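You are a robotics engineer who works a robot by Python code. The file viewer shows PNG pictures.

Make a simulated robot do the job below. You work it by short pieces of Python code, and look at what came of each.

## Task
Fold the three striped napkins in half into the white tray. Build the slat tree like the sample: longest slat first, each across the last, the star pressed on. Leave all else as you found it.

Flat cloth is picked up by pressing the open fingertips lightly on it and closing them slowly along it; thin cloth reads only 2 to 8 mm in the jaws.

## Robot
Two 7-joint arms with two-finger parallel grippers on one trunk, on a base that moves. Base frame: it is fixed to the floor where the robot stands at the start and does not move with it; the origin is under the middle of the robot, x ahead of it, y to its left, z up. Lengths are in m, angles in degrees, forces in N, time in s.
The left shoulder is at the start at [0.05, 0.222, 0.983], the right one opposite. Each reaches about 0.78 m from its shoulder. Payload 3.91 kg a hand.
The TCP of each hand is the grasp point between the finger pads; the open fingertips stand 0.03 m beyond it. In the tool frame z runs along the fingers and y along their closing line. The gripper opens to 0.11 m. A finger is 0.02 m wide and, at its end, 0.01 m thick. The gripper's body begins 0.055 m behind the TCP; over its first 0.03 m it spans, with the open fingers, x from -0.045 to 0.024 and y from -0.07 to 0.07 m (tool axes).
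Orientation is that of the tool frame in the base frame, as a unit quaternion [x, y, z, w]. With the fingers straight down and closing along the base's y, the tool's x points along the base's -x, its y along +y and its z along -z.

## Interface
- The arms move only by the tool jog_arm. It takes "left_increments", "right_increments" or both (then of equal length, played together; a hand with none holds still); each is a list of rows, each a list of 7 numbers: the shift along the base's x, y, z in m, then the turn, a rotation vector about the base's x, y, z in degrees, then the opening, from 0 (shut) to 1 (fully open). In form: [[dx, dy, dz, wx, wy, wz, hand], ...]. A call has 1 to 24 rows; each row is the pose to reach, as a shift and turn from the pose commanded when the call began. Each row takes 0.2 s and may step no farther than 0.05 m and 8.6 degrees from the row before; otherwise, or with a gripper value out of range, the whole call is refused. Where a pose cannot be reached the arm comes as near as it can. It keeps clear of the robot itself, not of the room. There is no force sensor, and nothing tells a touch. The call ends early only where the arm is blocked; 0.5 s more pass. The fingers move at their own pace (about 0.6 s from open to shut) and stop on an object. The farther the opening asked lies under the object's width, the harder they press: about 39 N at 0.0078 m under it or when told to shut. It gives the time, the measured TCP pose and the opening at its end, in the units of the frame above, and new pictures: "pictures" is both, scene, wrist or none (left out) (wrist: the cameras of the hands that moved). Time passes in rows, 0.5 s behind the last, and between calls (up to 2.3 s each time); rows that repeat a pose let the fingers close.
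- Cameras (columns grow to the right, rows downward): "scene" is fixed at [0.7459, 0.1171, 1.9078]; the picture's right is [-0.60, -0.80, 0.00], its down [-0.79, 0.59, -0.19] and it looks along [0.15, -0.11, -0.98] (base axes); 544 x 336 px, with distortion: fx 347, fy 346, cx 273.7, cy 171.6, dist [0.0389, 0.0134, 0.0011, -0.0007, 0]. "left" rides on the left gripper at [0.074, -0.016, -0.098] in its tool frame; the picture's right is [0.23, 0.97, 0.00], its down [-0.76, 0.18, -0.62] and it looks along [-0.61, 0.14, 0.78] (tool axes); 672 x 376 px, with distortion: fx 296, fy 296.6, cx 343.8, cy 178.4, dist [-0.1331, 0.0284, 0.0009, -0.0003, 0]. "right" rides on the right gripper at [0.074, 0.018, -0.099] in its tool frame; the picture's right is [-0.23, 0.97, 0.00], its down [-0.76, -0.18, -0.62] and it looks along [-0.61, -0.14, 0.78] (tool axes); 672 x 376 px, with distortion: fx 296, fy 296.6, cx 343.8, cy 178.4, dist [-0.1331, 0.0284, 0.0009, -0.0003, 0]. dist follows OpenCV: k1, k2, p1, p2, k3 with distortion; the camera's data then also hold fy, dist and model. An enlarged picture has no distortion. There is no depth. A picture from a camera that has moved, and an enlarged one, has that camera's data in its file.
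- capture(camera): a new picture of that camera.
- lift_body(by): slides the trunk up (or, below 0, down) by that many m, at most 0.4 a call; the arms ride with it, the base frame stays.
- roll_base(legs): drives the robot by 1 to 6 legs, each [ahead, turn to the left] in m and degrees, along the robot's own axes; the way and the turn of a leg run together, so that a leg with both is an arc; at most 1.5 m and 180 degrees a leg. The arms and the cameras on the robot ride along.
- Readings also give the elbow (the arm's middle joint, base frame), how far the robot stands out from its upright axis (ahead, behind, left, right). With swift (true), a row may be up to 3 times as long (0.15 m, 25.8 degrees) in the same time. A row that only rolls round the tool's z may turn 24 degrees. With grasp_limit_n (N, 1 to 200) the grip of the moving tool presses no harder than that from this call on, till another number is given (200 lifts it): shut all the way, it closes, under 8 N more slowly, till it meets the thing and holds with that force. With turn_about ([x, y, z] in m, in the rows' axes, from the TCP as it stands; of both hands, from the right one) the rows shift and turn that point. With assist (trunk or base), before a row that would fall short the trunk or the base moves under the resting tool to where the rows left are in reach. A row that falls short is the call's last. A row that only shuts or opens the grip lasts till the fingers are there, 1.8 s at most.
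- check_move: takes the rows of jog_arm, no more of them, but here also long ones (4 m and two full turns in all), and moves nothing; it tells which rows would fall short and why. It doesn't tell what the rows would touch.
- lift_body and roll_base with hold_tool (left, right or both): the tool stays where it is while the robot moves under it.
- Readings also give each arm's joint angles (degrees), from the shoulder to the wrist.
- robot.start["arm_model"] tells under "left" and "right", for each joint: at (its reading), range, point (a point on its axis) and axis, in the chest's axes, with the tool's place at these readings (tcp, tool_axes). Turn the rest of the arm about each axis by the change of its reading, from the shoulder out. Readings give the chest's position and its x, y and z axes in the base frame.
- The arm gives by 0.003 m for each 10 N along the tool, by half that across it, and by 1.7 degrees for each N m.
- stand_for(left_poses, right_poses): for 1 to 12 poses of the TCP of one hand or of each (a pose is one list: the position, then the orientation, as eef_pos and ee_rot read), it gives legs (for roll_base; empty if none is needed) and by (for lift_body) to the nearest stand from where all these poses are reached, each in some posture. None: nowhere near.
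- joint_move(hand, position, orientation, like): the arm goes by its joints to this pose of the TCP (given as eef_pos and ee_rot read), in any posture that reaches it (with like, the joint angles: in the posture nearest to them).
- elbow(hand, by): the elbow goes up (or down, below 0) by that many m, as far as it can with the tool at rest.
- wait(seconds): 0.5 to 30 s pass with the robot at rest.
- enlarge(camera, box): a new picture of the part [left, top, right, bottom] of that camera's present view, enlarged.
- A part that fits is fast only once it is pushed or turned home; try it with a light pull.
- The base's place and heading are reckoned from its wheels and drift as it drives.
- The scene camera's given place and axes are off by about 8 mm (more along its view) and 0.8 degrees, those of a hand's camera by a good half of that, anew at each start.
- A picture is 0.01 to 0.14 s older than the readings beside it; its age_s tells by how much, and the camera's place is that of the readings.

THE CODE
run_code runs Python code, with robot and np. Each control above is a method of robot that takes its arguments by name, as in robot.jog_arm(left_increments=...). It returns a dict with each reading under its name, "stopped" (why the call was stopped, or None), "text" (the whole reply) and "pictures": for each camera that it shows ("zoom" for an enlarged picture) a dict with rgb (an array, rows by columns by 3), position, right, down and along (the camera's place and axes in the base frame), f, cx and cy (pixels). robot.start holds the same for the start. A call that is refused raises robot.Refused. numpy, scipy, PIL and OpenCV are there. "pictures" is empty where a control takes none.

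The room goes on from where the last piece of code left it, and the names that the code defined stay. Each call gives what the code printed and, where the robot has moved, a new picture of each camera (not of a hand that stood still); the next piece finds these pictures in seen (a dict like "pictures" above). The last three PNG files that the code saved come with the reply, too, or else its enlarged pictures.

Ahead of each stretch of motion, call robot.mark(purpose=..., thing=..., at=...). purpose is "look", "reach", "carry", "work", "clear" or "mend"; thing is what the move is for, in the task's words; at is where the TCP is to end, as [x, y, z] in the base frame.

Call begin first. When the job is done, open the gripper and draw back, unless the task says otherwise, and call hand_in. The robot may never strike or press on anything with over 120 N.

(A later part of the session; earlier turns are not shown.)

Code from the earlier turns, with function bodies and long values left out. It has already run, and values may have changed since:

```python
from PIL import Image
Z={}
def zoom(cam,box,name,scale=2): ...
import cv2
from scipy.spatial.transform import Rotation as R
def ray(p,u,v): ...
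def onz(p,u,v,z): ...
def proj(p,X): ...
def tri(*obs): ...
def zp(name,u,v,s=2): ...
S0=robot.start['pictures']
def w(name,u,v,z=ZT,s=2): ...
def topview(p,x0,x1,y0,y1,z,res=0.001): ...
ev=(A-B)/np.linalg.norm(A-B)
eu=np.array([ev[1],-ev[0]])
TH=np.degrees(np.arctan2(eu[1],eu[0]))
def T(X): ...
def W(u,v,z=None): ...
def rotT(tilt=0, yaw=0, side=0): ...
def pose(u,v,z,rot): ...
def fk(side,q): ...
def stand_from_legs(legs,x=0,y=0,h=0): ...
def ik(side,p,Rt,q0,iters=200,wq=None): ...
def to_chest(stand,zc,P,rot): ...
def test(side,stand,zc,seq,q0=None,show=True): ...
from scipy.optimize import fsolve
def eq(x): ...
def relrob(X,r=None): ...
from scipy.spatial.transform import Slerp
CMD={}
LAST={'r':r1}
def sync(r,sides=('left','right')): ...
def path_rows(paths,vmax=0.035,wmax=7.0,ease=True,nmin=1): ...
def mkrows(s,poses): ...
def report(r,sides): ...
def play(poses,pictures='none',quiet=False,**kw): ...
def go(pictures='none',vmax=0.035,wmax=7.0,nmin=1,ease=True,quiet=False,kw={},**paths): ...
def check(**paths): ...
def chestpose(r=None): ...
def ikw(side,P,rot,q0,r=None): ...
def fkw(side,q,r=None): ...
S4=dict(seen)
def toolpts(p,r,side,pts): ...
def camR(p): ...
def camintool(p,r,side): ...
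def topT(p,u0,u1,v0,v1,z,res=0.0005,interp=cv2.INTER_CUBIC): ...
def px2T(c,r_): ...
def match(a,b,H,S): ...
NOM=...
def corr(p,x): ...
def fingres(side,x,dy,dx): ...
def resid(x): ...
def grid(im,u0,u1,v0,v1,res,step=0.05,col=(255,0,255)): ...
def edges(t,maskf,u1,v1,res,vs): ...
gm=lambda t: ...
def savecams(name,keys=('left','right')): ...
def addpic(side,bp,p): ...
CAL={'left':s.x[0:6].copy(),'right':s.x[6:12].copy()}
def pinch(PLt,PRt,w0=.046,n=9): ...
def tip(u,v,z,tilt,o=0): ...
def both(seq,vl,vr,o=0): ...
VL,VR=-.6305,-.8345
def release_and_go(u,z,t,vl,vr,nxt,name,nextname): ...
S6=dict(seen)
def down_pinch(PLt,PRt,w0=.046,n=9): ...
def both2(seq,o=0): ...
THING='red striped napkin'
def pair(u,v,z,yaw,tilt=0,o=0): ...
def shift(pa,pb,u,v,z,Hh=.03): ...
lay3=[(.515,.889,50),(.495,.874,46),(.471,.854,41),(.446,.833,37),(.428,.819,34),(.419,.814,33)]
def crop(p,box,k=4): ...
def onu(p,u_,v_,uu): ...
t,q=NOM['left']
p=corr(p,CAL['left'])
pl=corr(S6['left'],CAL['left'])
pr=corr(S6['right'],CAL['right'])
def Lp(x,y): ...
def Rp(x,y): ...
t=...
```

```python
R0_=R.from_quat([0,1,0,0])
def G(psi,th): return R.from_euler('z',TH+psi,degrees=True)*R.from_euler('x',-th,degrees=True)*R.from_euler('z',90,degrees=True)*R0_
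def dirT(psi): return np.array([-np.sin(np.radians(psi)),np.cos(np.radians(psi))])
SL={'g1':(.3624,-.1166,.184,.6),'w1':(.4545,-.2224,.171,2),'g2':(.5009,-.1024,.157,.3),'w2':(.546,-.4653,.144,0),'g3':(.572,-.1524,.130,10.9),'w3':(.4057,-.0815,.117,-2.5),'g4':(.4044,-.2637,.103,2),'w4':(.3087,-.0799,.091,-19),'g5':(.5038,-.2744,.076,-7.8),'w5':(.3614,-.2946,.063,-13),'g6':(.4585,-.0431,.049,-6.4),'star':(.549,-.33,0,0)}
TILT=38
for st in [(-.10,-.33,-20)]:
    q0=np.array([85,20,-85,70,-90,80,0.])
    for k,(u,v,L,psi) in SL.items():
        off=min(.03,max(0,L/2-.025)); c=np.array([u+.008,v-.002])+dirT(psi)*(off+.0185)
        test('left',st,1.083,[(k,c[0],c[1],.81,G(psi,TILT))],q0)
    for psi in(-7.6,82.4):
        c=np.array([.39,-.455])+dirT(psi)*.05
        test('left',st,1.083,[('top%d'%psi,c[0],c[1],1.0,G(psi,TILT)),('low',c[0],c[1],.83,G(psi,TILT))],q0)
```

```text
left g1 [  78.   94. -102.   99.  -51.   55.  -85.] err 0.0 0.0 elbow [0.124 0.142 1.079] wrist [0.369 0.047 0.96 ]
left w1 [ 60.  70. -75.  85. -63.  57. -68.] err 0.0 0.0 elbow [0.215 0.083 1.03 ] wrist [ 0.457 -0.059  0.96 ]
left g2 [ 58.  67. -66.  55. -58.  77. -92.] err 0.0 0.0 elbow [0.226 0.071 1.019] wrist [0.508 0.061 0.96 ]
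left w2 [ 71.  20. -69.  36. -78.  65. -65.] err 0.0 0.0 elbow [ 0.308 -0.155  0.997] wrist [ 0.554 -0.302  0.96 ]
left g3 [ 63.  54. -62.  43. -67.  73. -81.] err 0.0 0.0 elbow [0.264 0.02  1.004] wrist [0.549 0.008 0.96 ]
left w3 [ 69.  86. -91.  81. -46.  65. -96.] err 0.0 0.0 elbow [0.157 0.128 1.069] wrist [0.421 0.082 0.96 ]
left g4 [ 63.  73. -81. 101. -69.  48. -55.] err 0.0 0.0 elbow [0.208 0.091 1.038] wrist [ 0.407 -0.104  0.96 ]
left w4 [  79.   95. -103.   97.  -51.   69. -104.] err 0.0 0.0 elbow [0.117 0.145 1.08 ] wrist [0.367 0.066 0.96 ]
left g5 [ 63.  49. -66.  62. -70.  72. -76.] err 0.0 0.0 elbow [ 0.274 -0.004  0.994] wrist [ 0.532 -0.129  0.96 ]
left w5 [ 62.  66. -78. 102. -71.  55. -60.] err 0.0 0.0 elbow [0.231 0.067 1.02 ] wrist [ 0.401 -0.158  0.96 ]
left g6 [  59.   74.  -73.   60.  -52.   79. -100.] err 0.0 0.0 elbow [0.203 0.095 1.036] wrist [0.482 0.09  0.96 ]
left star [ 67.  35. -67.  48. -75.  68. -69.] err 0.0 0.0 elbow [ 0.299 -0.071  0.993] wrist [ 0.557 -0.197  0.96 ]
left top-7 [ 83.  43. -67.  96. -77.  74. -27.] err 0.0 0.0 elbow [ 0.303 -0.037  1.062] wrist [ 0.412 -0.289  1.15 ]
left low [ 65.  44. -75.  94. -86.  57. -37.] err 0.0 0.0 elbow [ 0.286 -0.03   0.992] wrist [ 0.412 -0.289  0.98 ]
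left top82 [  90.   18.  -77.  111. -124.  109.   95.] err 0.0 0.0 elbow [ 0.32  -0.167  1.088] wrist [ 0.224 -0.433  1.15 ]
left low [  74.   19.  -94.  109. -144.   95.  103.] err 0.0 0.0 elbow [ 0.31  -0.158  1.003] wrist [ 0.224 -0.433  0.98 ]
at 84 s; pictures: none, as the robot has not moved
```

```python
cur=(-.1648,-.6001,0.0); ST=(-.10,-.325,-18)
def move_stand(P,rot,a,b):
    # the same robot-relative pose, from stand a to stand b
    Rz=R.from_euler('z',b[2]-a[2],degrees=True); return W(b[0],b[1],0)+Rz.apply(np.array(P)-W(a[0],a[1],0)),Rz*rot
qL=np.array(LAST['r']['left_joint angles']); qR=np.array(LAST['r']['right_joint angles'])
def Lk(az,tilt): return R.from_euler('z',az,degrees=True)*rotT(tilt,-90)
Pg=W(.37,-.067,.90); Rg=G(.6,TILT)
pg,rg=to_chest(ST,1.083,Pg,Rg)
for seed in([60,75,-80,100,-65,60,-80],[45,65,-60,100,-75,70,-70]):
  qg,e1,e2=ik('left',pg,rg.as_matrix(),np.array(seed,float)); print('goal',qg.round(),e1,e2)
  for (u,v,z,az,tl) in[(.29,-.56,1.01,-10,70),(.27,-.55,1.02,-20,70),(.25,-.55,1.0,-15,60)]:
    q,e1,e2=ikw('left',W(u,v,z),Lk(az,tl),qL); print((u,v,z,az,tl),q.round(),round(e1,2))
    ps=[];Rz=R.from_euler('z',TH+ST[2],degrees=True); c=W(ST[0],ST[1],1.083)
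    for f in np.linspace(0,1,7): ps.append(T(Rz.apply(fk('left',q+(qg-q)*f)[0])+c))
    ps=np.array(ps); d=ps[-1]-ps[0]; d/=np.linalg.norm(d); dev=np.linalg.norm(np.cross(ps-ps[0],d),axis=1); print('  dev',dev.max().round(3),ps.round(2).tolist())
# right hand's rest pose
az=46; Rp_=R.from_euler('z',az,degrees=True)*rotT(50,0); Pp=W(.17,-.69,.93)
Pc,Rc=move_stand(Pp,Rp_,ST,cur); print(T(Pc),ikw('right',Pc,Rc,qR))
```

```text
goal [ 66.  95. -74. 103. -53.  67. -74.] 4.773510369419285e-05 1.8471838277900843e-05
(0.29, -0.56, 1.01, -10, 70) [ 98.  30. -99. 132.  21. -88.   8.] 0.0
  dev 0.103 [[0.35, -0.43, 1.01], [0.39, -0.44, 1.04], [0.42, -0.42, 1.06], [0.43, -0.37, 1.05], [0.43, -0.3, 1.01], [0.41, -0.2, 0.95], [0.37, -0.07, 0.9]]
(0.27, -0.55, 1.02, -20, 70) [ 96.  40. -95. 139.  21. -78.  -0.] 0.0
  dev 0.096 [[0.33, -0.41, 1.02], [0.37, -0.42, 1.05], [0.4, -0.4, 1.07], [0.41, -0.35, 1.06], [0.42, -0.29, 1.01], [0.41, -0.19, 0.95], [0.37, -0.07, 0.9]]
(0.25, -0.55, 1.0, -15, 60) [ 99.  35. -96. 139.  35. -85.   4.] 0.0
  dev 0.127 [[0.31, -0.41, 1.0], [0.36, -0.43, 1.04], [0.4, -0.41, 1.07], [0.42, -0.37, 1.07], [0.42, -0.3, 1.03], [0.41, -0.2, 0.96], [0.37, -0.07, 0.9]]
goal [ 51.  96. -60. 103. -51.  66. -75.] 0.0001015987006712976 0.00011467734764876492
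(0.29, -0.56, 1.01, -10, 70) [ 98.  30. -99. 132.  21. -88.   8.] 0.0
  dev 0.103 [[0.35, -0.43, 1.01], [0.39, -0.44, 1.04], [0.42, -0.41, 1.05], [0.44, -0.36, 1.05], [0.44, -0.29, 1.0], [0.41, -0.2, 0.94], [0.37, -0.07, 0.9]]
(0.27, -0.55, 1.02, -20, 70) [ 96.  40. -95. 139.  21. -78.  -0.] 0.0
  dev 0.097 [[0.33, -0.41, 1.02], [0.37, -0.42, 1.05], [0.4, -0.39, 1.07], [0.42, -0.35, 1.05], [0.42, -0.28, 1.01], [0.41, -0.19, 0.95], [0.37, -0.07, 0.9]]
(0.25, -0.55, 1.0, -15, 60) [ 99.  35. -96. 139.  35. -85.   4.] 0.0
  dev 0.128 [[0.31, -0.41, 1.0], [0.36, -0.43, 1.04], [0.4, -0.41, 1.07], [0.42, -0.36, 1.06], [0.42, -0.29, 1.02], [0.41, -0.2, 0.95], [0.37, -0.07, 0.9]]
[ 0.2048 -0.8638  0.93  ] (array([ -13.733 ,  128.7566,  -17.9835,  124.0171, -162.    ,  -29.8782, -115.4435]), np.float64(0.0002799764631648667), np.float64(0.0005748858816839343))
at 84 s; pictures: none, as the robot has not moved
```

```python
az=44; Rp_=R.from_euler('z',az,degrees=True)*rotT(50,0); Pp=W(.18,-.68,.94)
Pc,Rc=move_stand(Pp,Rp_,ST,cur); print(T(Pc))
for seed in([80,50,-85,110,-100,50,-100],[70,70,-70,110,-150,40,-60]):
    print(ikw('right',Pc,Rc,seed))
P1=W(.27,-.55,1.02); R1=Lk(-20,70)
a=np.radians(33)
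nxt=dict(left=[tip(.33,VL+.005,.915,38,.03),(W(.29,-.59,.985),Lk(-10,55),.034),(P1,R1,.034)],
         right=[tip(.32,VR,.91,30,.04),(W(.25,-.845,.945),Slerp([0,1],R.concatenate([rotT(30,-90),Rc]))(0.5),.08),(Pc,Rc,.11)])
print(np.degrees((Rc*rotT(30,-90).inv()).magnitude()))
c=check(left=[tip(.419-.027,VL,.857,33,.017)]+nxt['left'],right=[tip(.419-.027,VR,.857,33,.017)]+nxt['right'])
```

```text
[ 0.2112 -0.8512  0.94  ]
(array([ -13.401 ,  129.5736,  -15.1279,  125.6733, -161.3982,  -26.6416, -111.8172]), np.float64(0.0003648043907885602), np.float64(0.0005636691390901557))
(array([ -13.3002,  129.336 ,  -15.0704,  125.6733, -162.    ,  -26.5622, -111.2794]), np.float64(0.0002849602092726761), np.float64(0.000446928823949955))
142.92596343533813
right hand would fall short: row 4 (row 4: joint 7 at its end (1 is at the shoulder); short by 0.018 m and 33.0 degrees; another posture of the arm reaches the last pose; with assist the robot looks for a place from which the rows are in reach)
at 84 s; pictures: scene
```

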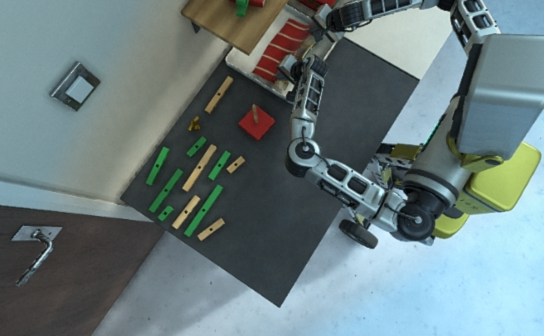

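```python
def campose(side,P,rot):
    t,q=NOM[side]; p={k:S4[side][k] for k in('f','fy','cx','cy','dist')}; p['position']=np.array(P)+rot.apply(t); p['right'],p['down'],p['along']=(rot*q).as_matrix().T; return p
for (u,v,z,az,tl,yw) in[(.19,-.68,.94,68,48,-90),(.20,-.68,.94,58,48,-70),(.2,-.68,.94,50,48,-55)]:
    Rp_=R.from_euler('z',az,degrees=True)*rotT(tl,yw); Pp=W(u,v,z)
    Pc,Rc=move_stand(Pp,Rp_,ST,cur); q,e1,e2=ikw('right',Pc,Rc,[80,50,-85,110,-100,50,-60])
    cp=campose('right',Pp,Rp_)
    print(T(Pc),q.round(),round(e1,1),[proj(cp,W(.39,-.455,zz)).round() for zz in(.8,.88,.96,1.02)],np.degrees((Rc*rotT(30,-90).inv()).magnitude()).round())
    nxt['right']=[tip(.32,VR,.91,30,.03),(W(.25,-.84,.945),Slerp([0,1],R.concatenate([rotT(30,-90),Rc]))(0.5),.02),(Pc,Rc,.017)]
    c=check(left=[tip(.419-.027,VL,.857,33,.017)]+nxt['left'],right=[tip(.419-.027,VR,.857,33,.017)]+nxt['right'])
```

```text
[ 0.2207 -0.8481  0.94  ] [  73.   81.  -74.  111.  -50.   66. -156.] 0.0 [array([418.,  86.]), array([473.,  93.]), array([540., 103.]), array([600., 113.])] 88.0
every row is in reach
[ 0.2302 -0.845   0.94  ] [  74.   83.  -76.  115.  -54.   57. -166.] 0.0 [array([405.,  66.]), array([457.,  87.]), array([518., 112.]), array([570., 134.])] 94.0
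every row is in reach
[ 0.2302 -0.845   0.94  ] [  46.   84.  -47.  119.  -62.   53. -170.] 0.0 [array([406.,  54.]), array([455.,  84.]), array([508., 121.]), array([552., 152.])] 99.0
every row is in reach
at 84 s; pictures: scene
```

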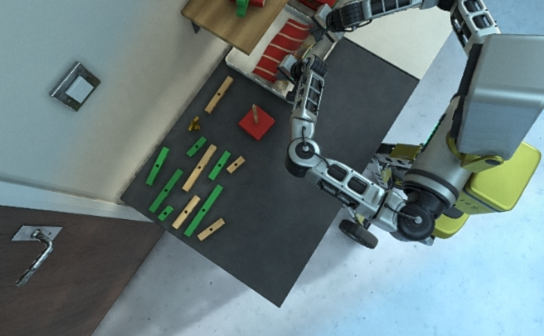

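```python
Rp_=R.from_euler('z',68,degrees=True)*rotT(48,-90); Pp=W(.19,-.68,.94)
Pc,Rc=move_stand(Pp,Rp_,ST,cur)
nxt['right']=[tip(.32,VR,.91,30,.017),(W(.25,-.84,.945),Slerp([0,1],R.concatenate([rotT(30,-90),Rc]))(0.5),.017),(Pc,Rc,.017)]
release_and_go(.419,.814,33,VL,VR,None,THING,None)
robot.mark(purpose='clear',thing=THING,at=list(P1))
r=go(**nxt)
zoom('scene',[235,10,345,105],'tr3')
```

```text
left T [ 0.2697 -0.5502  1.0203] err mm [-0.2 -0.3  0.3] deg [ 0.   0.1 -0.1] open 0.0334 q [105.8, 38.9, -104.8, 138.7, 22.3, -74.3, 7.6] elbow [ 0.12  -0.207  1.145]
right T [ 0.2205 -0.8484  0.9402] err mm [-0.  -0.3  0.2] deg [-0.1  0.1 -0.1] open 0.0169 q [70.3, 80.5, -71.4, 110.5, -50.7, 66.1, -155.7] elbow [-0.05  -1.114  1.067]
t 90.1 stopped None chest [0.6223, -0.395, 1.0836]
tr3 3.53 times; it has an f, cx and cy of its own (333, 544, 3) {'position': array([0.7459, 0.1171, 1.9078]), 'right': array([-0.5966, -0.8025,  0.    ]), 'down': array([-0.7881,  0.5859, -0.189 ]), 'along': array([ 0.1516, -0.1127, -0.982 ]), 'f': 1226.3, 'cx': 214.5, 'cy': 568.4, 'age_s': 0.078}
at 90 s; pictures: scene, right, left, tr3.png
```

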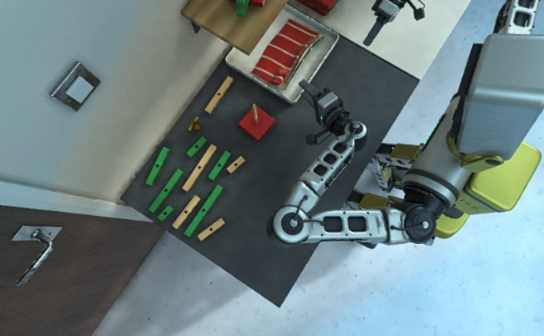

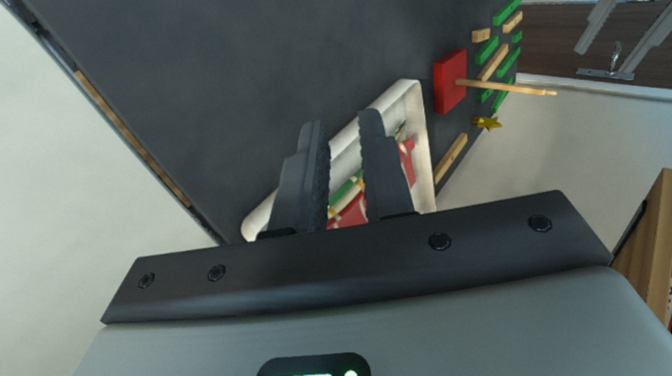

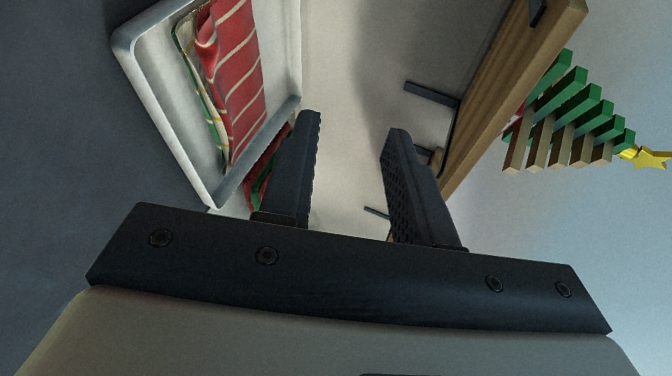

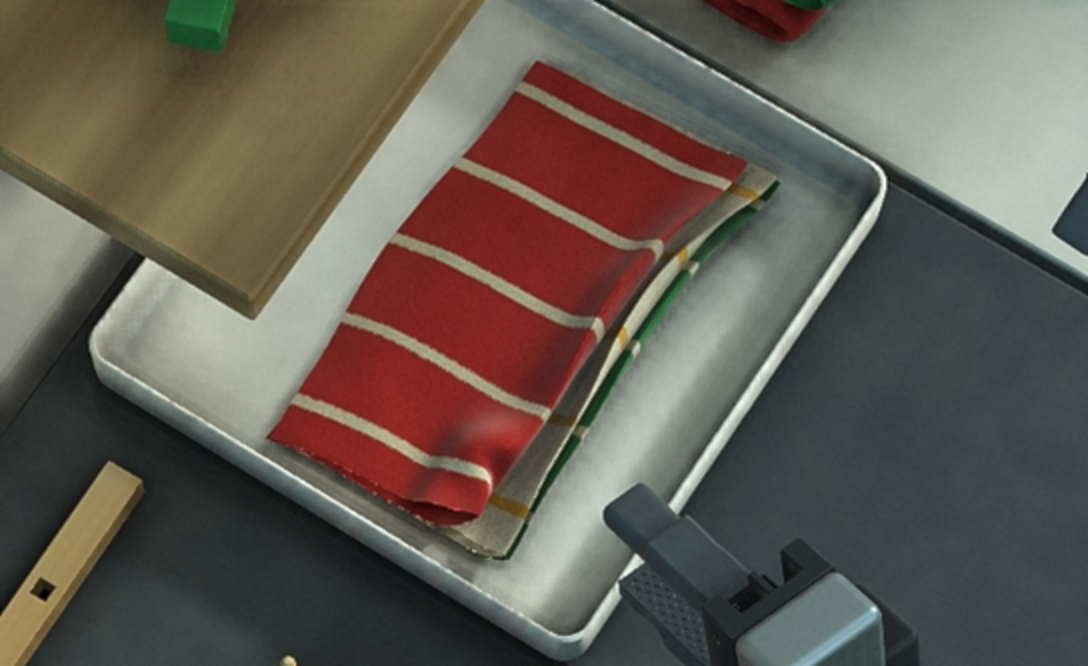

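```python
S10=dict(seen)
zoom('left',[490,35,672,185],'smp')
zoom('left',[150,0,290,120],'redfold')
zoom('right',[425,35,570,140],'postR')
```

```text
smp 2.13 times; it has an f, cx and cy of its own (378, 672, 3) {'position': array([ 0.9125, -0.1221,  1.0389]), 'right': array([0.3315, 0.2283, 0.9155]), 'down': array([-0.5231, -0.7631,  0.3797]), 'along': array([ 0.7852, -0.6047, -0.1336]), 'f': 630.3, 'cx': -220.1, 'cy': 362.2, 'age_s': 0.092}
redfold 2.69 times; it has an f, cx and cy of its own (378, 672, 3) {'position': array([ 0.9125, -0.1221,  1.0389]), 'right': array([0.3315, 0.2283, 0.9155]), 'down': array([-0.5231, -0.7631,  0.3797]), 'along': array([ 0.7852, -0.6047, -0.1336]), 'f': 797.0, 'cx': 700.4, 'cy': 536.0, 'age_s': 0.092}
postR 3.09 times; it has an f, cx and cy of its own (378, 672, 3) {'position': array([ 1.0173, -0.5713,  1.019 ]), 'right': array([0.036 , 0.6909, 0.722 ]), 'down': array([ 0.8934, -0.346 ,  0.2866]), 'along': array([ 0.4479,  0.6347, -0.6296]), 'f': 915.6, 'cx': -183.9, 'cy': 497.5, 'age_s': 0.096}
at 90 s; pictures: smp.png, redfold.png, postR.png
```

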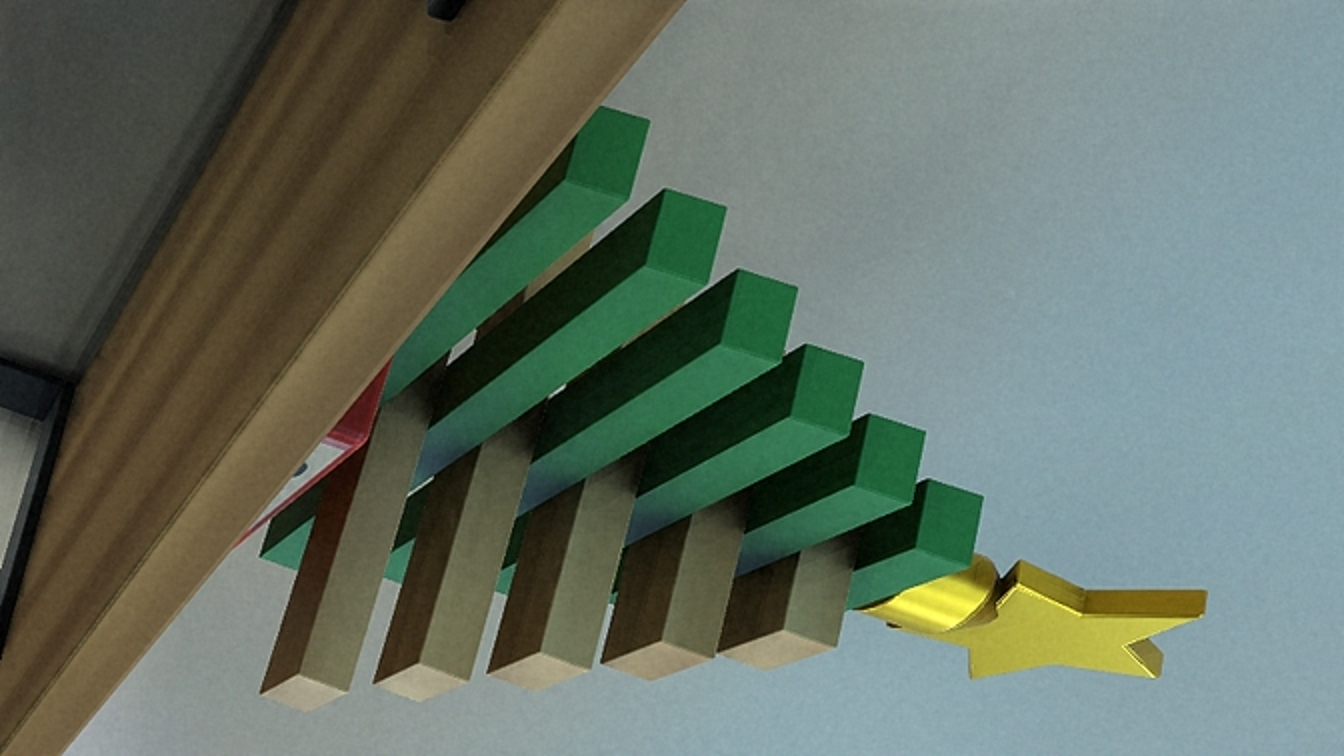

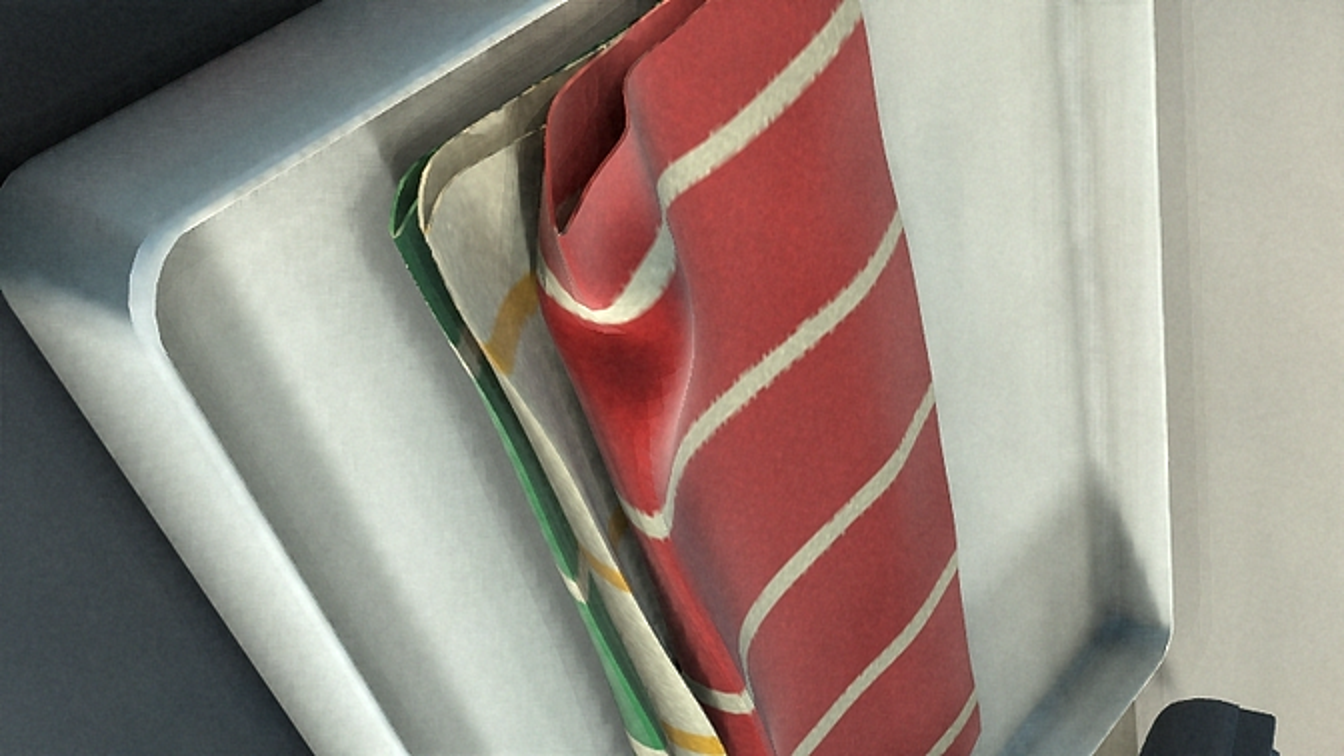

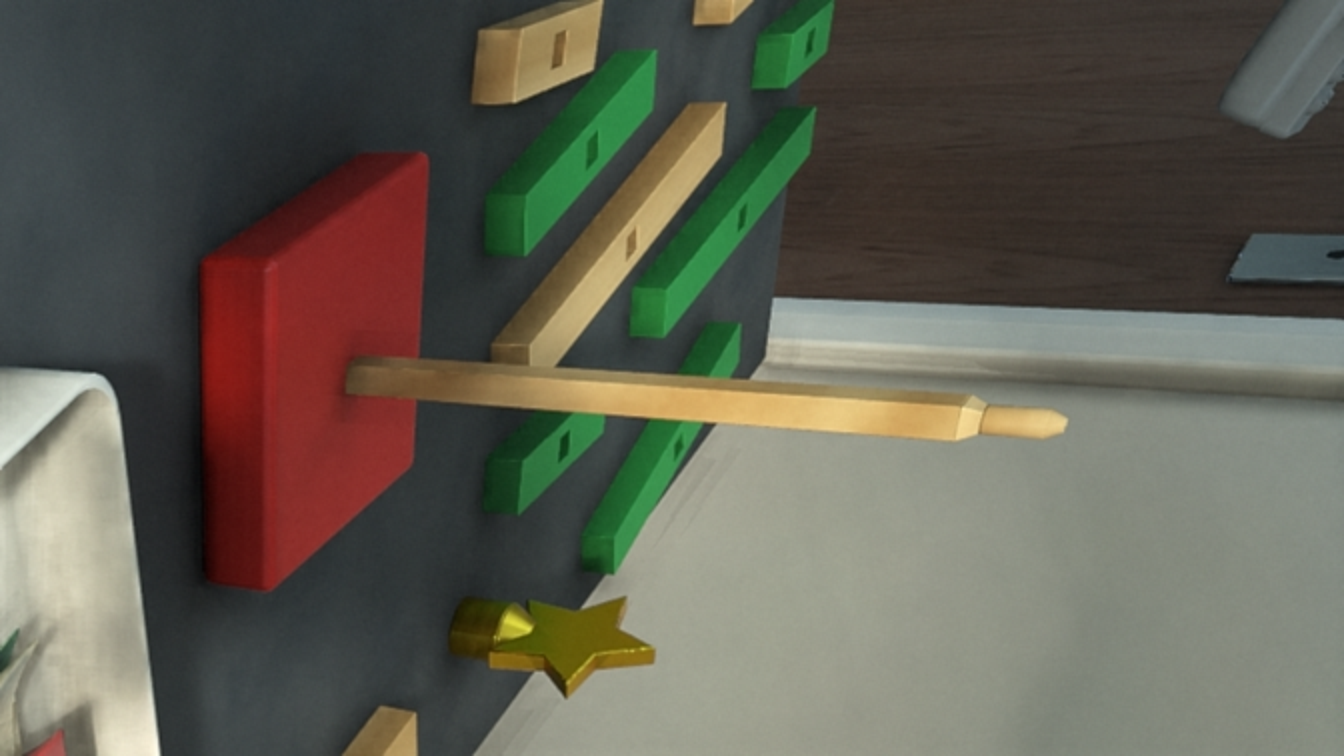

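```python
ps=dict(Z['tr3']); ps['position']=ps['position']+np.r_[.011*eu-.007*ev,0]
pl=corr(Z['redfold'],CAL['left'])
def o2(p,u,v): return (p,(u+.5)/2-.5,(v+.5)/2-.5)
for nm,a,b in[('ridge stripe1',(482,468),(668,190)),('stripe2 fold',(548,414),(660,530)),('stripe3 fold',(601,335),(745,705)),('stripe1 free',(296,400),(862,10)),('stripe2 free',(344,318),(900,222)),('stripe3 free',(393,238),(932,395)),('corner',(476,516),(560,235))]:
    X,res=tri(o2(ps,*a),o2(pl,*b)); print(nm,T(X),res)
pr=corr(Z['postR'],CAL['right'])
foot=onz(*o2(pr,350,376),.80); print('foot',T(foot))
for nm,q in[('base bottom corner',(203,262)),('b2',(206,582))]: print(nm,T(onz(*o2(pr,*q),.7803)))
pb=dict(Z['base']); pb['position']=pb['position']+np.r_[.011*eu-.007*ev,0]
print('tip',[T(x) if i==0 else x for i,x in enumerate(tri(o2(pr,1067,424),o2(pb,699,287)))])
print('foot',[T(x) if i==0 else x for i,x in enumerate(tri(o2(pr,356,376),o2(pb,722,432)))])
def onvert(p,u,v,xy):
    o,d=ray(*o2(p,u,v)); t=((xy-o[:2])@d[:2])/(d[:2]@d[:2]); return o+t*d
xy=W(.3925,-.458)
for nm,q in[('tip',(1067,424)),('cone start',(1050,423)),('peg bottom',(982,420)),('square top',(965,418)),('foot',(355,376)),('w1',(900,391)),('w2',(900,436)),('peg a',(1020,407)),('peg b',(1020,437))]: print(nm,T(onvert(pr,*q,xy)))
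```

```text
ridge stripe1 [ 0.4117 -0.6197  0.8239] [0.0105, 0.0105]
stripe2 fold [ 0.4008 -0.6779  0.8079] [0.0001, 0.0001]
stripe3 fold [ 0.3996 -0.7224  0.8167] [0.0003, 0.0003]
stripe1 free [ 0.511  -0.6224  0.7961] [0.0001, 0.0001]
stripe2 free [ 0.5166 -0.6729  0.7928] [0.0002, 0.0002]
stripe3 free [ 0.5208 -0.7233  0.791 ] [0.0003, 0.0003]
corner [ 0.401  -0.6148  0.8084] [0.0005, 0.0005]
foot [ 0.3966 -0.4533  0.8   ]
base bottom corner [ 0.3477 -0.4907  0.7803]
b2 [ 0.4352 -0.5017  0.7803]
tip [array([ 0.3936, -0.4567,  0.9615]), [0.0004, 0.0004]]
foot [array([ 0.3942, -0.4583,  0.8042]), [0.0005, 0.0005]]
tip [ 0.3925 -0.458   0.9616]
cone start [ 0.3925 -0.458   0.9586]
peg bottom [ 0.3929 -0.4582  0.9463]
square top [ 0.3928 -0.4581  0.943 ]
foot [ 0.3935 -0.4586  0.804 ]
w1 [ 0.3886 -0.4559  0.9293]
w2 [ 0.397  -0.4605  0.9319]
peg a [ 0.39   -0.4567  0.9524]
peg b [ 0.3954 -0.4596  0.9541]
at 90 s; pictures: none, as the robot has not moved
```

```python
x,y,hh=LAST['r']['robot x, y, heading']
f=0.24; pre=np.array(ST[:2])-f*np.array([np.cos(np.radians(ST[2])),np.sin(np.radians(ST[2]))])
def legs_of(z):
    h1,d=z; return [[-.13*np.radians(h1),-h1],[-d,0],[0,ST[2]+h1-(hh-TH)]]
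sol=fsolve(lambda z:T(stand_from_legs(legs_of(z),x,y,hh)[:2])-pre,[75,.28]); legs=[[float(a),float(b)] for a,b in legs_of(sol)]; print(pre,legs)
THING='longest slat'
robot.mark(purpose='reach',thing=THING,at=list(W(.37,-.067,.812)))
r=robot.roll_base(legs=legs); sync(r)
x,y,hh=r['robot x, y, heading']; print(T([x,y]),hh-TH,r['stopped']); report(r,['left','right']); print(r['stands out'])
```

```text
[-0.3283 -0.2508] [[-0.18533863611237358, -81.68555099961502], [-0.24057559957802507, 0.0], [0.0, 63.68602584589377]]
[-0.3365 -0.2385] -18.10047484627875 None
left T [ 0.0931 -0.3259  1.02  ] err mm [0. 0. 0.] deg [0. 0. 0.] open 0.0334 q [105.6, 39.0, -104.7, 138.7, 22.2, -74.3, 7.4] elbow [0.058 0.047 1.144]
right T [-0.0466 -0.5939  0.9403] err mm [0. 0. 0.] deg [0. 0. 0.] open 0.0169 q [70.2, 80.5, -71.3, 110.6, -50.7, 66.1, -155.6] elbow [-0.386 -0.763  1.067]
t 98.1 stopped None chest [0.3361, -0.1148, 1.0837]
[0.47, 0.29, 0.46, 0.58]
at 98 s; pictures: scene, right, left
```

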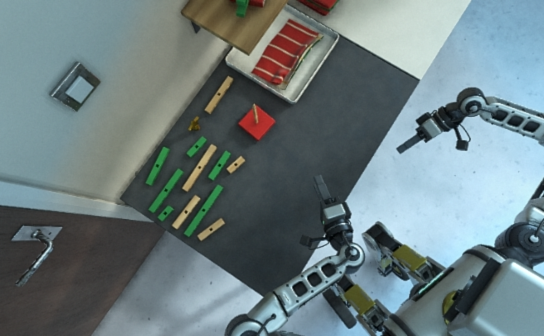

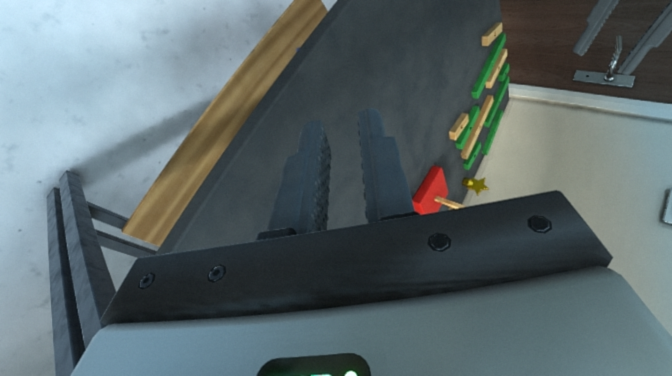

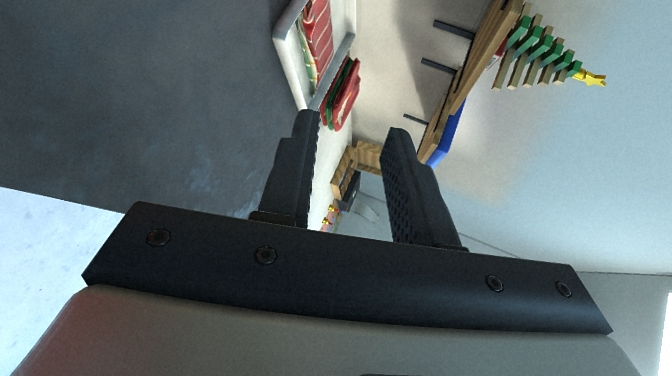

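```python
pl=corr(seen['left'],CAL['left']); print('edge',T(onz(pl,0,187,.78)),T(onz(pl,120,209,.78)))
cur=(*T([x,y]),hh-TH); fwd=(-.10-cur[0])/np.cos(np.radians(cur[2])); fin=(-.10,cur[1]+fwd*np.sin(np.radians(cur[2])),cur[2]); print(fwd,fin)
Pg,Rg=move_stand(W(.385,-.075,.92),G(.6,TILT),fin,cur)
qg,e1,e2=ikw('left',Pg,Rg,[55,70,-60,95,-65,70,-75]); print(qg.round(),e1,T(Pg))
qa=np.array(LAST['r']['left_joint angles'])
for f_ in np.linspace(0,1,6):
    p,Rm,pts=fkw('left',qa+(qg-qa)*f_); print(T(p).round(3),'el',T(pts[3]).round(3),'wr',T(pts[5]).round(3))
robot.mark(purpose='reach',thing=THING,at=list(W(.37,-.067,.812)))
r=robot.joint_move(hand='left',position=[float(a) for a in Pg],orientation=[float(a) for a in Rg.as_quat()],like=[float(a) for a in qg]); sync(r); report(r,['left','right'])
```

```text
edge [-0.0018 -0.3805  0.78  ] [ 0.0049 -0.5005  0.78  ]
0.24884790199175208 (-0.1, np.float64(-0.3157664290501181), np.float64(-18.10047484627875))
[ 56.  92. -60. 101. -55.  70. -69.] 6.289025933810933e-05 [0.1485 0.0023 0.92  ]
[ 0.093 -0.326  1.02 ] el [0.057 0.047 1.144] wr [-0.047 -0.215  1.085]
[ 0.126 -0.344  1.066] el [0.043 0.095 1.102] wr [ 0.015 -0.191  1.086]
[ 0.155 -0.313  1.086] el [0.014 0.141 1.073] wr [ 0.075 -0.141  1.077]
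[ 0.171 -0.249  1.054] el [-0.026  0.182  1.059] wr [ 0.121 -0.066  1.064]
[ 0.174 -0.148  0.983] el [-0.072  0.215  1.064] wr [0.146 0.025 1.058]
[0.148 0.002 0.92 ] el [-0.116  0.236  1.088] wr [0.147 0.119 1.07 ]
left T [0.1485 0.0031 0.9204] err mm [0. 0. 0.] deg [0. 0. 0.] open 0.0334 q [62.1, 91.7, -65.2, 101.2, -54.8, 70.5, -68.8] elbow [-0.116  0.237  1.086]
right T [-0.0464 -0.5938  0.9403] err mm [0. 0. 0.] deg [0. 0. 0.] open 0.0169 q [72.7, 80.6, -73.9, 110.6, -50.3, 65.8, -155.9] elbow [-0.386 -0.763  1.068]
t 102.0 stopped None chest [0.3362, -0.1147, 1.083]
at 102 s; pictures: scene, left
```

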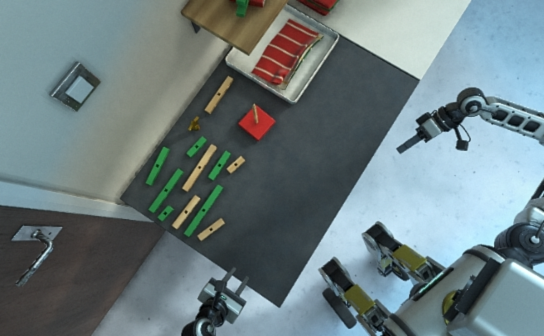

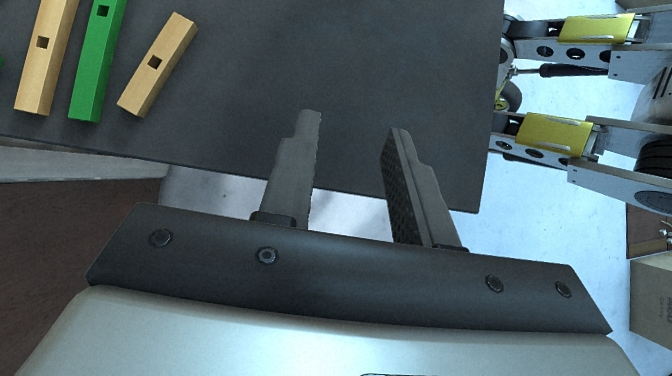

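```python
pl=corr(seen['left'],CAL['left']); print('corner',T(onz(pl,479,213,.78)),T(onz(pl,504,10,.78)),'g1 hole',T(onz(pl,103,11,.7935)))
r=robot.roll_base(legs=[[0.245,0]]); sync(r)
x,y,hh=r['robot x, y, heading']; print(T([x,y]),hh-TH,r['stopped']); report(r,['left','right'])
```

```text
corner [-0.01    0.0139  0.78  ] [-0.0059 -0.203   0.78  ] g1 hole [ 0.3625 -0.0964  0.7935]
[-0.1501 -0.2985] -18.10047484627875 stopped in leg 1: the robot was blocked (the scanner: something stands in the base's way); the commanded pose is now the measured one
left T [ 0.3366 -0.0598  0.92  ] err mm [0. 0. 0.] deg [0. 0. 0.] open 0.0334 q [62.1, 91.6, -65.3, 101.3, -54.8, 70.4, -68.7] elbow [0.073 0.174 1.086]
right T [ 0.1404 -0.6557  0.9403] err mm [0. 0. 0.] deg [0. 0. 0.] open 0.0169 q [72.7, 80.6, -73.9, 110.6, -50.3, 65.8, -155.9] elbow [-0.199 -0.823  1.068]
t 108.1 stopped stopped in leg 1: the robot was blocked (the scanner: something stands in the base's way); the commanded pose is now the measured one chest [0.5333, -0.1073, 1.083]
at 108 s; pictures: scene, right, left
```

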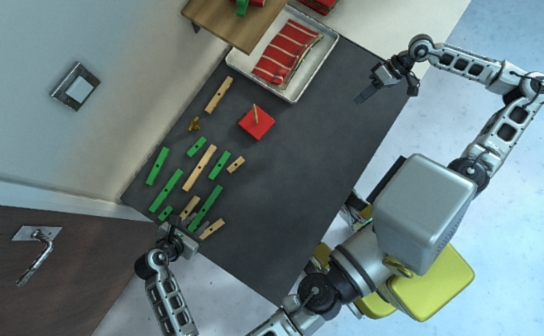

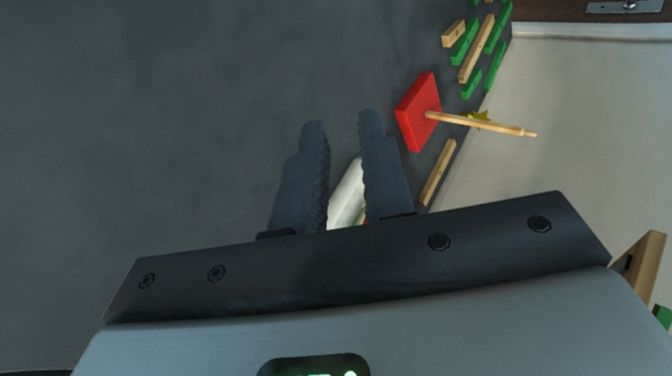

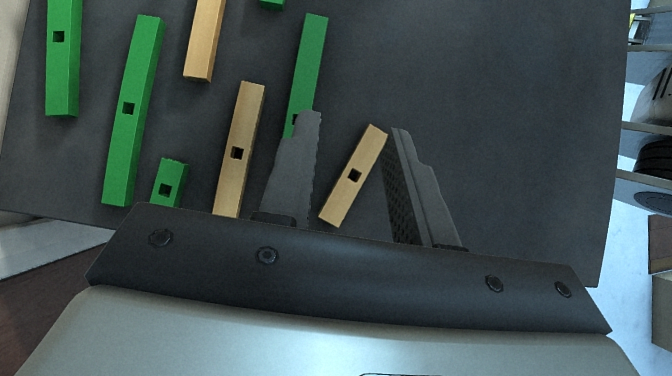

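```python
S11=dict(seen); r11=LAST['r']
pl=corr(S11['left'],CAL['left'])
hs={'g3':(58,36),'g2':(128,108),'g6':(165,189),'w3':(237,153),'w4':(355,175)}
for k,q in hs.items(): print(k,T(onz(pl,*q,.7935))[:2],T(onz(pl,*q,.7935))[:2]-SL[k][:2])
print('corner',T(onz(pl,598,287,.78)),T(onz(pl,630,5,.78)))
OFF=np.array([0.002,0.018])
def gpose(k,th=TILT,z=.812):
    u,v,L,psi=SL[k]; off=min(.03,max(0,L/2-.025)); c=np.array([u,v])+OFF+dirT(psi)*(off+.0185); return W(c[0],c[1],z),G(psi,th)
ps=[list(gpose(k)[0])+list(gpose(k)[1].as_quat()) for k in('w2','g3','g6','w4','star')]
r=robot.stand_for(left_poses=ps); print(r['text'])
if r['legs'] is not None:
    a=stand_from_legs(r['legs'],x,y,hh); print(T(a[:2]),a[2]-TH)
for hd in(-28,-33,-38):
    print(hd)
    for k in('w2','g3','star','g1','g6'):
        P,q=gpose(k); t=T(P); test('left',(-.15,-.2985,hd),1.083,[(k,t[0],t[1],t[2],q)],np.array([40,50,-50,70,-75,70,-75.]))
```

```text
g3 [ 0.5826 -0.1313] [0.0106 0.0211]
g2 [ 0.5086 -0.0819] [0.0077 0.0205]
g6 [ 0.4649 -0.0221] [0.0064 0.021 ]
w3 [ 0.412  -0.0619] [0.0063 0.0196]
w4 [ 0.3118 -0.0623] [0.0031 0.0176]
corner [-0.006   0.0128  0.78  ] [ 0.0013 -0.3386  0.78  ]
legs: [[0.0, -30.0]]
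by: -0.2
[-0.1501 -0.2985] -48.10047484627875
-28
left w2 [ 72.  20. -57.  20. -84.  70. -74.] err 0.0 0.0 elbow [ 0.282 -0.179  1.007] wrist [ 0.548 -0.282  0.962]
left g3 [ 61.  53. -47.  28. -76.  80. -88.] err 0.0 0.0 elbow [ 0.259 -0.004  1.003] wrist [0.543 0.028 0.962]
left star [ 65.  37. -53.  37. -82.  74. -74.] err 0.0 0.0 elbow [ 0.279 -0.085  0.989] wrist [ 0.551 -0.177  0.962]
left g1 [ 40.  99. -71.  94. -38.  52. -94.] err 0.0 0.0 elbow [0.126 0.143 1.109] wrist [0.363 0.067 0.962]
left g6 [  37.   74.  -41.   51.  -61.   86. -101.] err 0.0 0.0 elbow [0.192 0.09  1.015] wrist [0.476 0.11  0.962]
-33
left w2 [ 66.  33. -54.  38. -85.  68. -66.] err 0.0 0.0 elbow [ 0.295 -0.144  0.987] wrist [ 0.548 -0.282  0.962]
left g3 [ 51.  63. -42.  37. -71.  78. -85.] err 0.0 0.0 elbow [0.257 0.011 1.002] wrist [0.543 0.028 0.962]
left star [ 59.  47. -49.  47. -81.  72. -71.] err 0.0 0.0 elbow [ 0.285 -0.067  0.983] wrist [ 0.551 -0.177  0.962]
left g1 [  48.  106.  -84.   95.  -33.   50. -100.] err 0.0 0.0 elbow [0.134 0.13  1.127] wrist [0.363 0.067 0.962]
left g6 [  29.   84.  -48.   54.  -45.   79. -106.] err 0.0 0.0 elbow [0.201 0.09  1.05 ] wrist [0.476 0.11  0.962]
-38
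left w2 [ 60.  43. -51.  48. -84.  67. -61.] err 0.0 0.0 elbow [ 0.305 -0.127  0.98 ] wrist [ 0.548 -0.282  0.962]
left g3 [ 39.  72. -39.  42. -62.  75. -86.] err 0.0 0.0 elbow [0.258 0.019 1.012] wrist [0.543 0.028 0.962]
left star [ 52.  57. -46.  55. -77.  70. -69.] err 0.0 0.0 elbow [ 0.29  -0.055  0.985] wrist [ 0.551 -0.177  0.962]
left g1 [  56.  112.  -95.   96.  -30.   51. -103.] err 0.0 0.0 elbow [0.137 0.118 1.135] wrist [0.363 0.067 0.962]
left g6 [-15.  67.  30.  56. -79.  96. -99.] err 0.0 0.0 elbow [0.19  0.071 0.976] wrist [0.476 0.11  0.962]
at 108 s; pictures: scene
```

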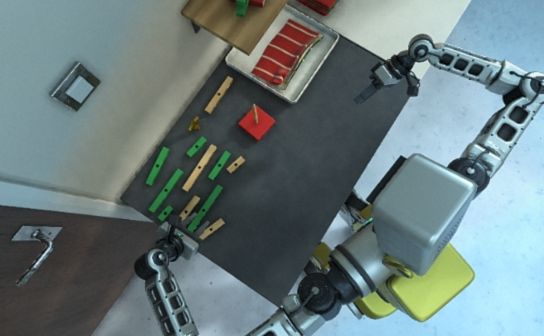

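```python
ZS=0.7803+0.013
def showtop(p,u0,u1,v0,v1,z,res,name='top.png',step=.02):
    t=topT(p,u0,u1,v0,v1,z,res); grid(t,u0,u1,v0,v1,res,step).save(name); return t
pz=corr(robot.enlarge(camera='left',box=[30,0,410,235])['pictures']['zoom'],CAL['left'])
t=showtop(pz,.28,.66,-.24,.02,ZS,.00035)
```

```text
at 108 s; pictures: top.png
```

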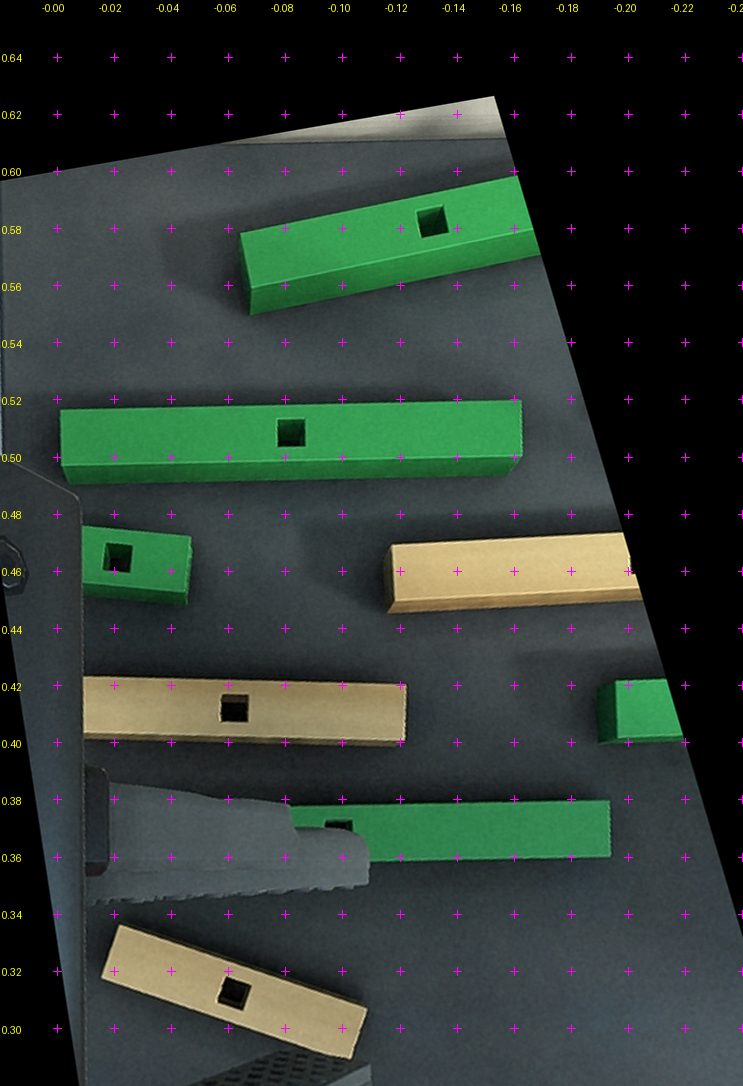

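```python
ZG=0.8122; OPEN=0.031; SHUT=0.009
def gp(c,psi,ah,z=ZG,th=TILT):
    p=np.array(c)+dirT(psi)*ah; return W(p[0],p[1],z),G(psi,th)
def grasp(c,psi,ah,name,pre=.035,th=TILT,z=ZG,via=[]):
    P,q=gp(c,psi,ah,z,th)
    robot.mark(purpose='reach',thing=name,at=list(P))
    wp=list(via)+([(P+[0,0,pre],q,OPEN)] if pre else [])+[(P,q,OPEN)]
    rows=path_rows(dict(left=wp),vmax=.026)
    rows['left']+=[(P,q,OPEN),(P,q,.020),(P,q,SHUT),(P,q,SHUT)]
    return play(rows)
g1c,g1p=(0.3678,-0.099),1.1
r=grasp(g1c,g1p,.05,'longest slat (green)')
```

```text
left T [ 0.3668 -0.0491  0.8122] err mm [ 0.  -0.1  0. ] deg [-0.2  0.2 -0.2] open 0.0186 q [52.5, 82.3, -70.7, 87.5, -54.0, 61.3, -82.4] elbow [0.107 0.158 1.053]
t 110.8 stopped None chest [0.5333, -0.1072, 1.083]
at 111 s; pictures: scene, left
```

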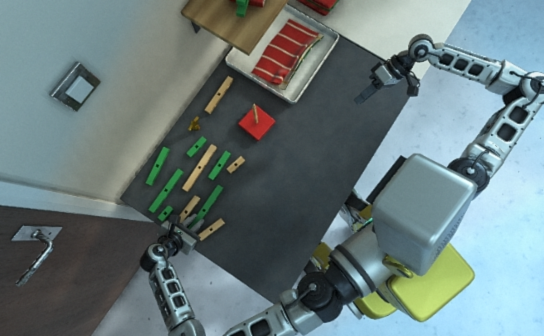

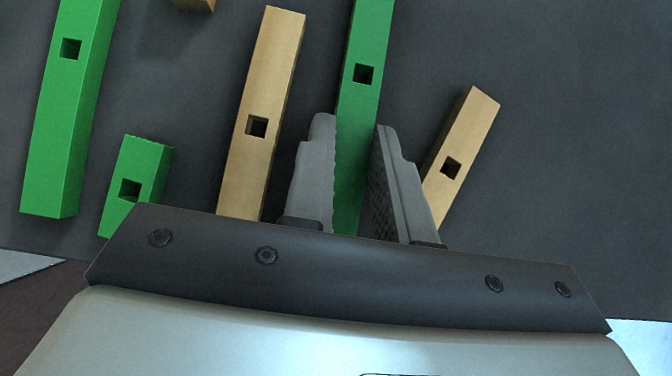

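```python
def zcam(side,box): return corr(robot.enlarge(camera=side,box=box)['pictures']['zoom'],CAL[side])
GP={'g1':zcam('left',[300,20,430,160])}; GPz={'g1':ZG}
print('hole',T(onz(corr(seen['left'],CAL['left']),363,73,ZS)))
pr=zcam('right',[390,60,550,160]); Image.fromarray(pr['rgb']).resize((1344,756),Image.BICUBIC).save('r.png')
pr0=corr(robot.capture(camera='right')['pictures']['right'],CAL['right']); print('foot',T(onz(pr0,427,115,.803)))
POST=np.array([.397,-.439]); ZTIP=.9616; PSI=-7.0
DZ=ZG-.7803    # TCP above the held slat's underside
def side_vec(psi): return np.array([np.cos(np.radians(psi)),np.sin(np.radians(psi))])   # = -tool y
def prehover(psi,ah,sgn=-1):
    c=POST+side_vec(psi)*.028*sgn+dirT(psi)*max(0,.045-ah)
    return gp(c,psi,ah,ZTIP+.012+DZ)
def carry(psi0,psi,ah,name,sgn=-1,via=None):
    P0,q0,_=CMD['left']; P,q=prehover(psi,ah,sgn)
    robot.mark(purpose='carry',thing=name,at=list(gp(POST,psi,ah,ZTIP+DZ)[0]))
    if via is None:
        mid=(P0+P)/2; mid[2]=.965; via=[(mid,G((psi0+psi)/2,TILT),SHUT)]
    wp=[(P0+[0,0,.035],q0,SHUT)]+via+[(P,q,SHUT)]
    return go(left=wp,vmax=.035)
r=carry(g1p,PSI,.05,'longest slat (green)')
```

```text
hole [ 0.3675 -0.0986  0.7933]
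foot [ 0.3983 -0.4388  0.803 ]
left T [ 0.3752 -0.3857  1.0051] err mm [-0.2  0.2 -0.4] deg [-0.1 -0.1  0.1] open 0.0186 q [83.8, 36.2, -66.8, 85.1, -77.3, 76.0, -31.2] elbow [ 0.255 -0.03   1.063]
t 113.9 stopped None chest [0.5333, -0.1071, 1.0827]
at 114 s; pictures: scene, left, r.png
```

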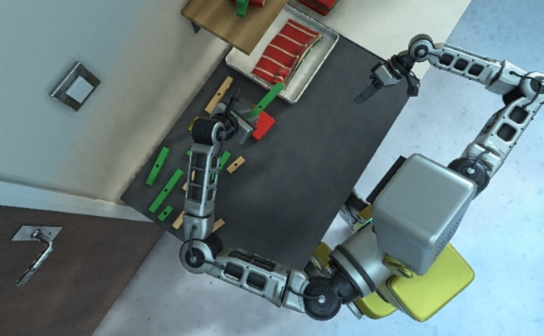

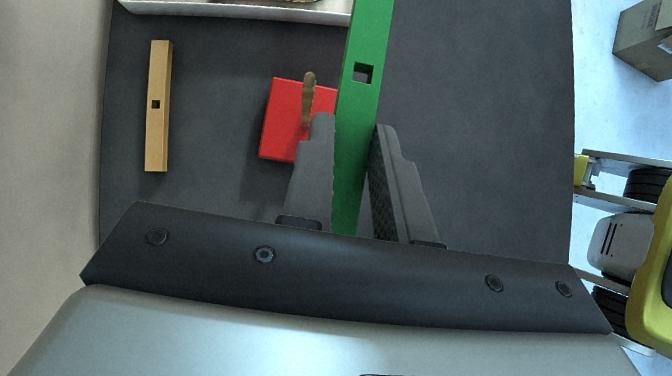

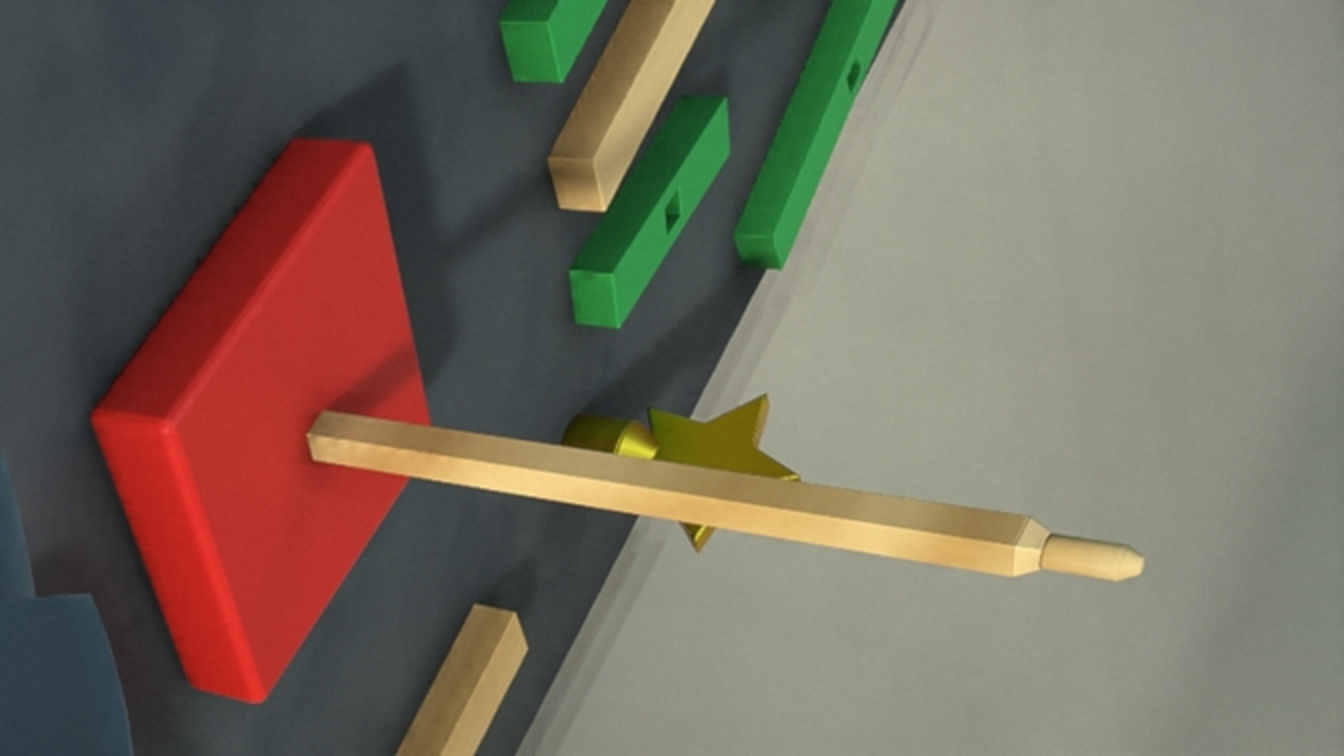

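```python
prA=pr
pl=zcam('left',[255,45,395,135]); Image.fromarray(pl['rgb']).resize((1344,756),Image.BICUBIC).save('l.png')
pr=zcam('right',[440,0,672,200]); Image.fromarray(pr['rgb']).resize((1344,756),Image.BICUBIC).save('r.png')
pl2=zcam('left',[120,20,400,190])
t=showtop(pl2,.33,.60,-.56,-.34,.803,.0003)
S12=dict(seen); r12=LAST['r']
```

```text
at 114 s; pictures: l.png, r.png, top.png
```

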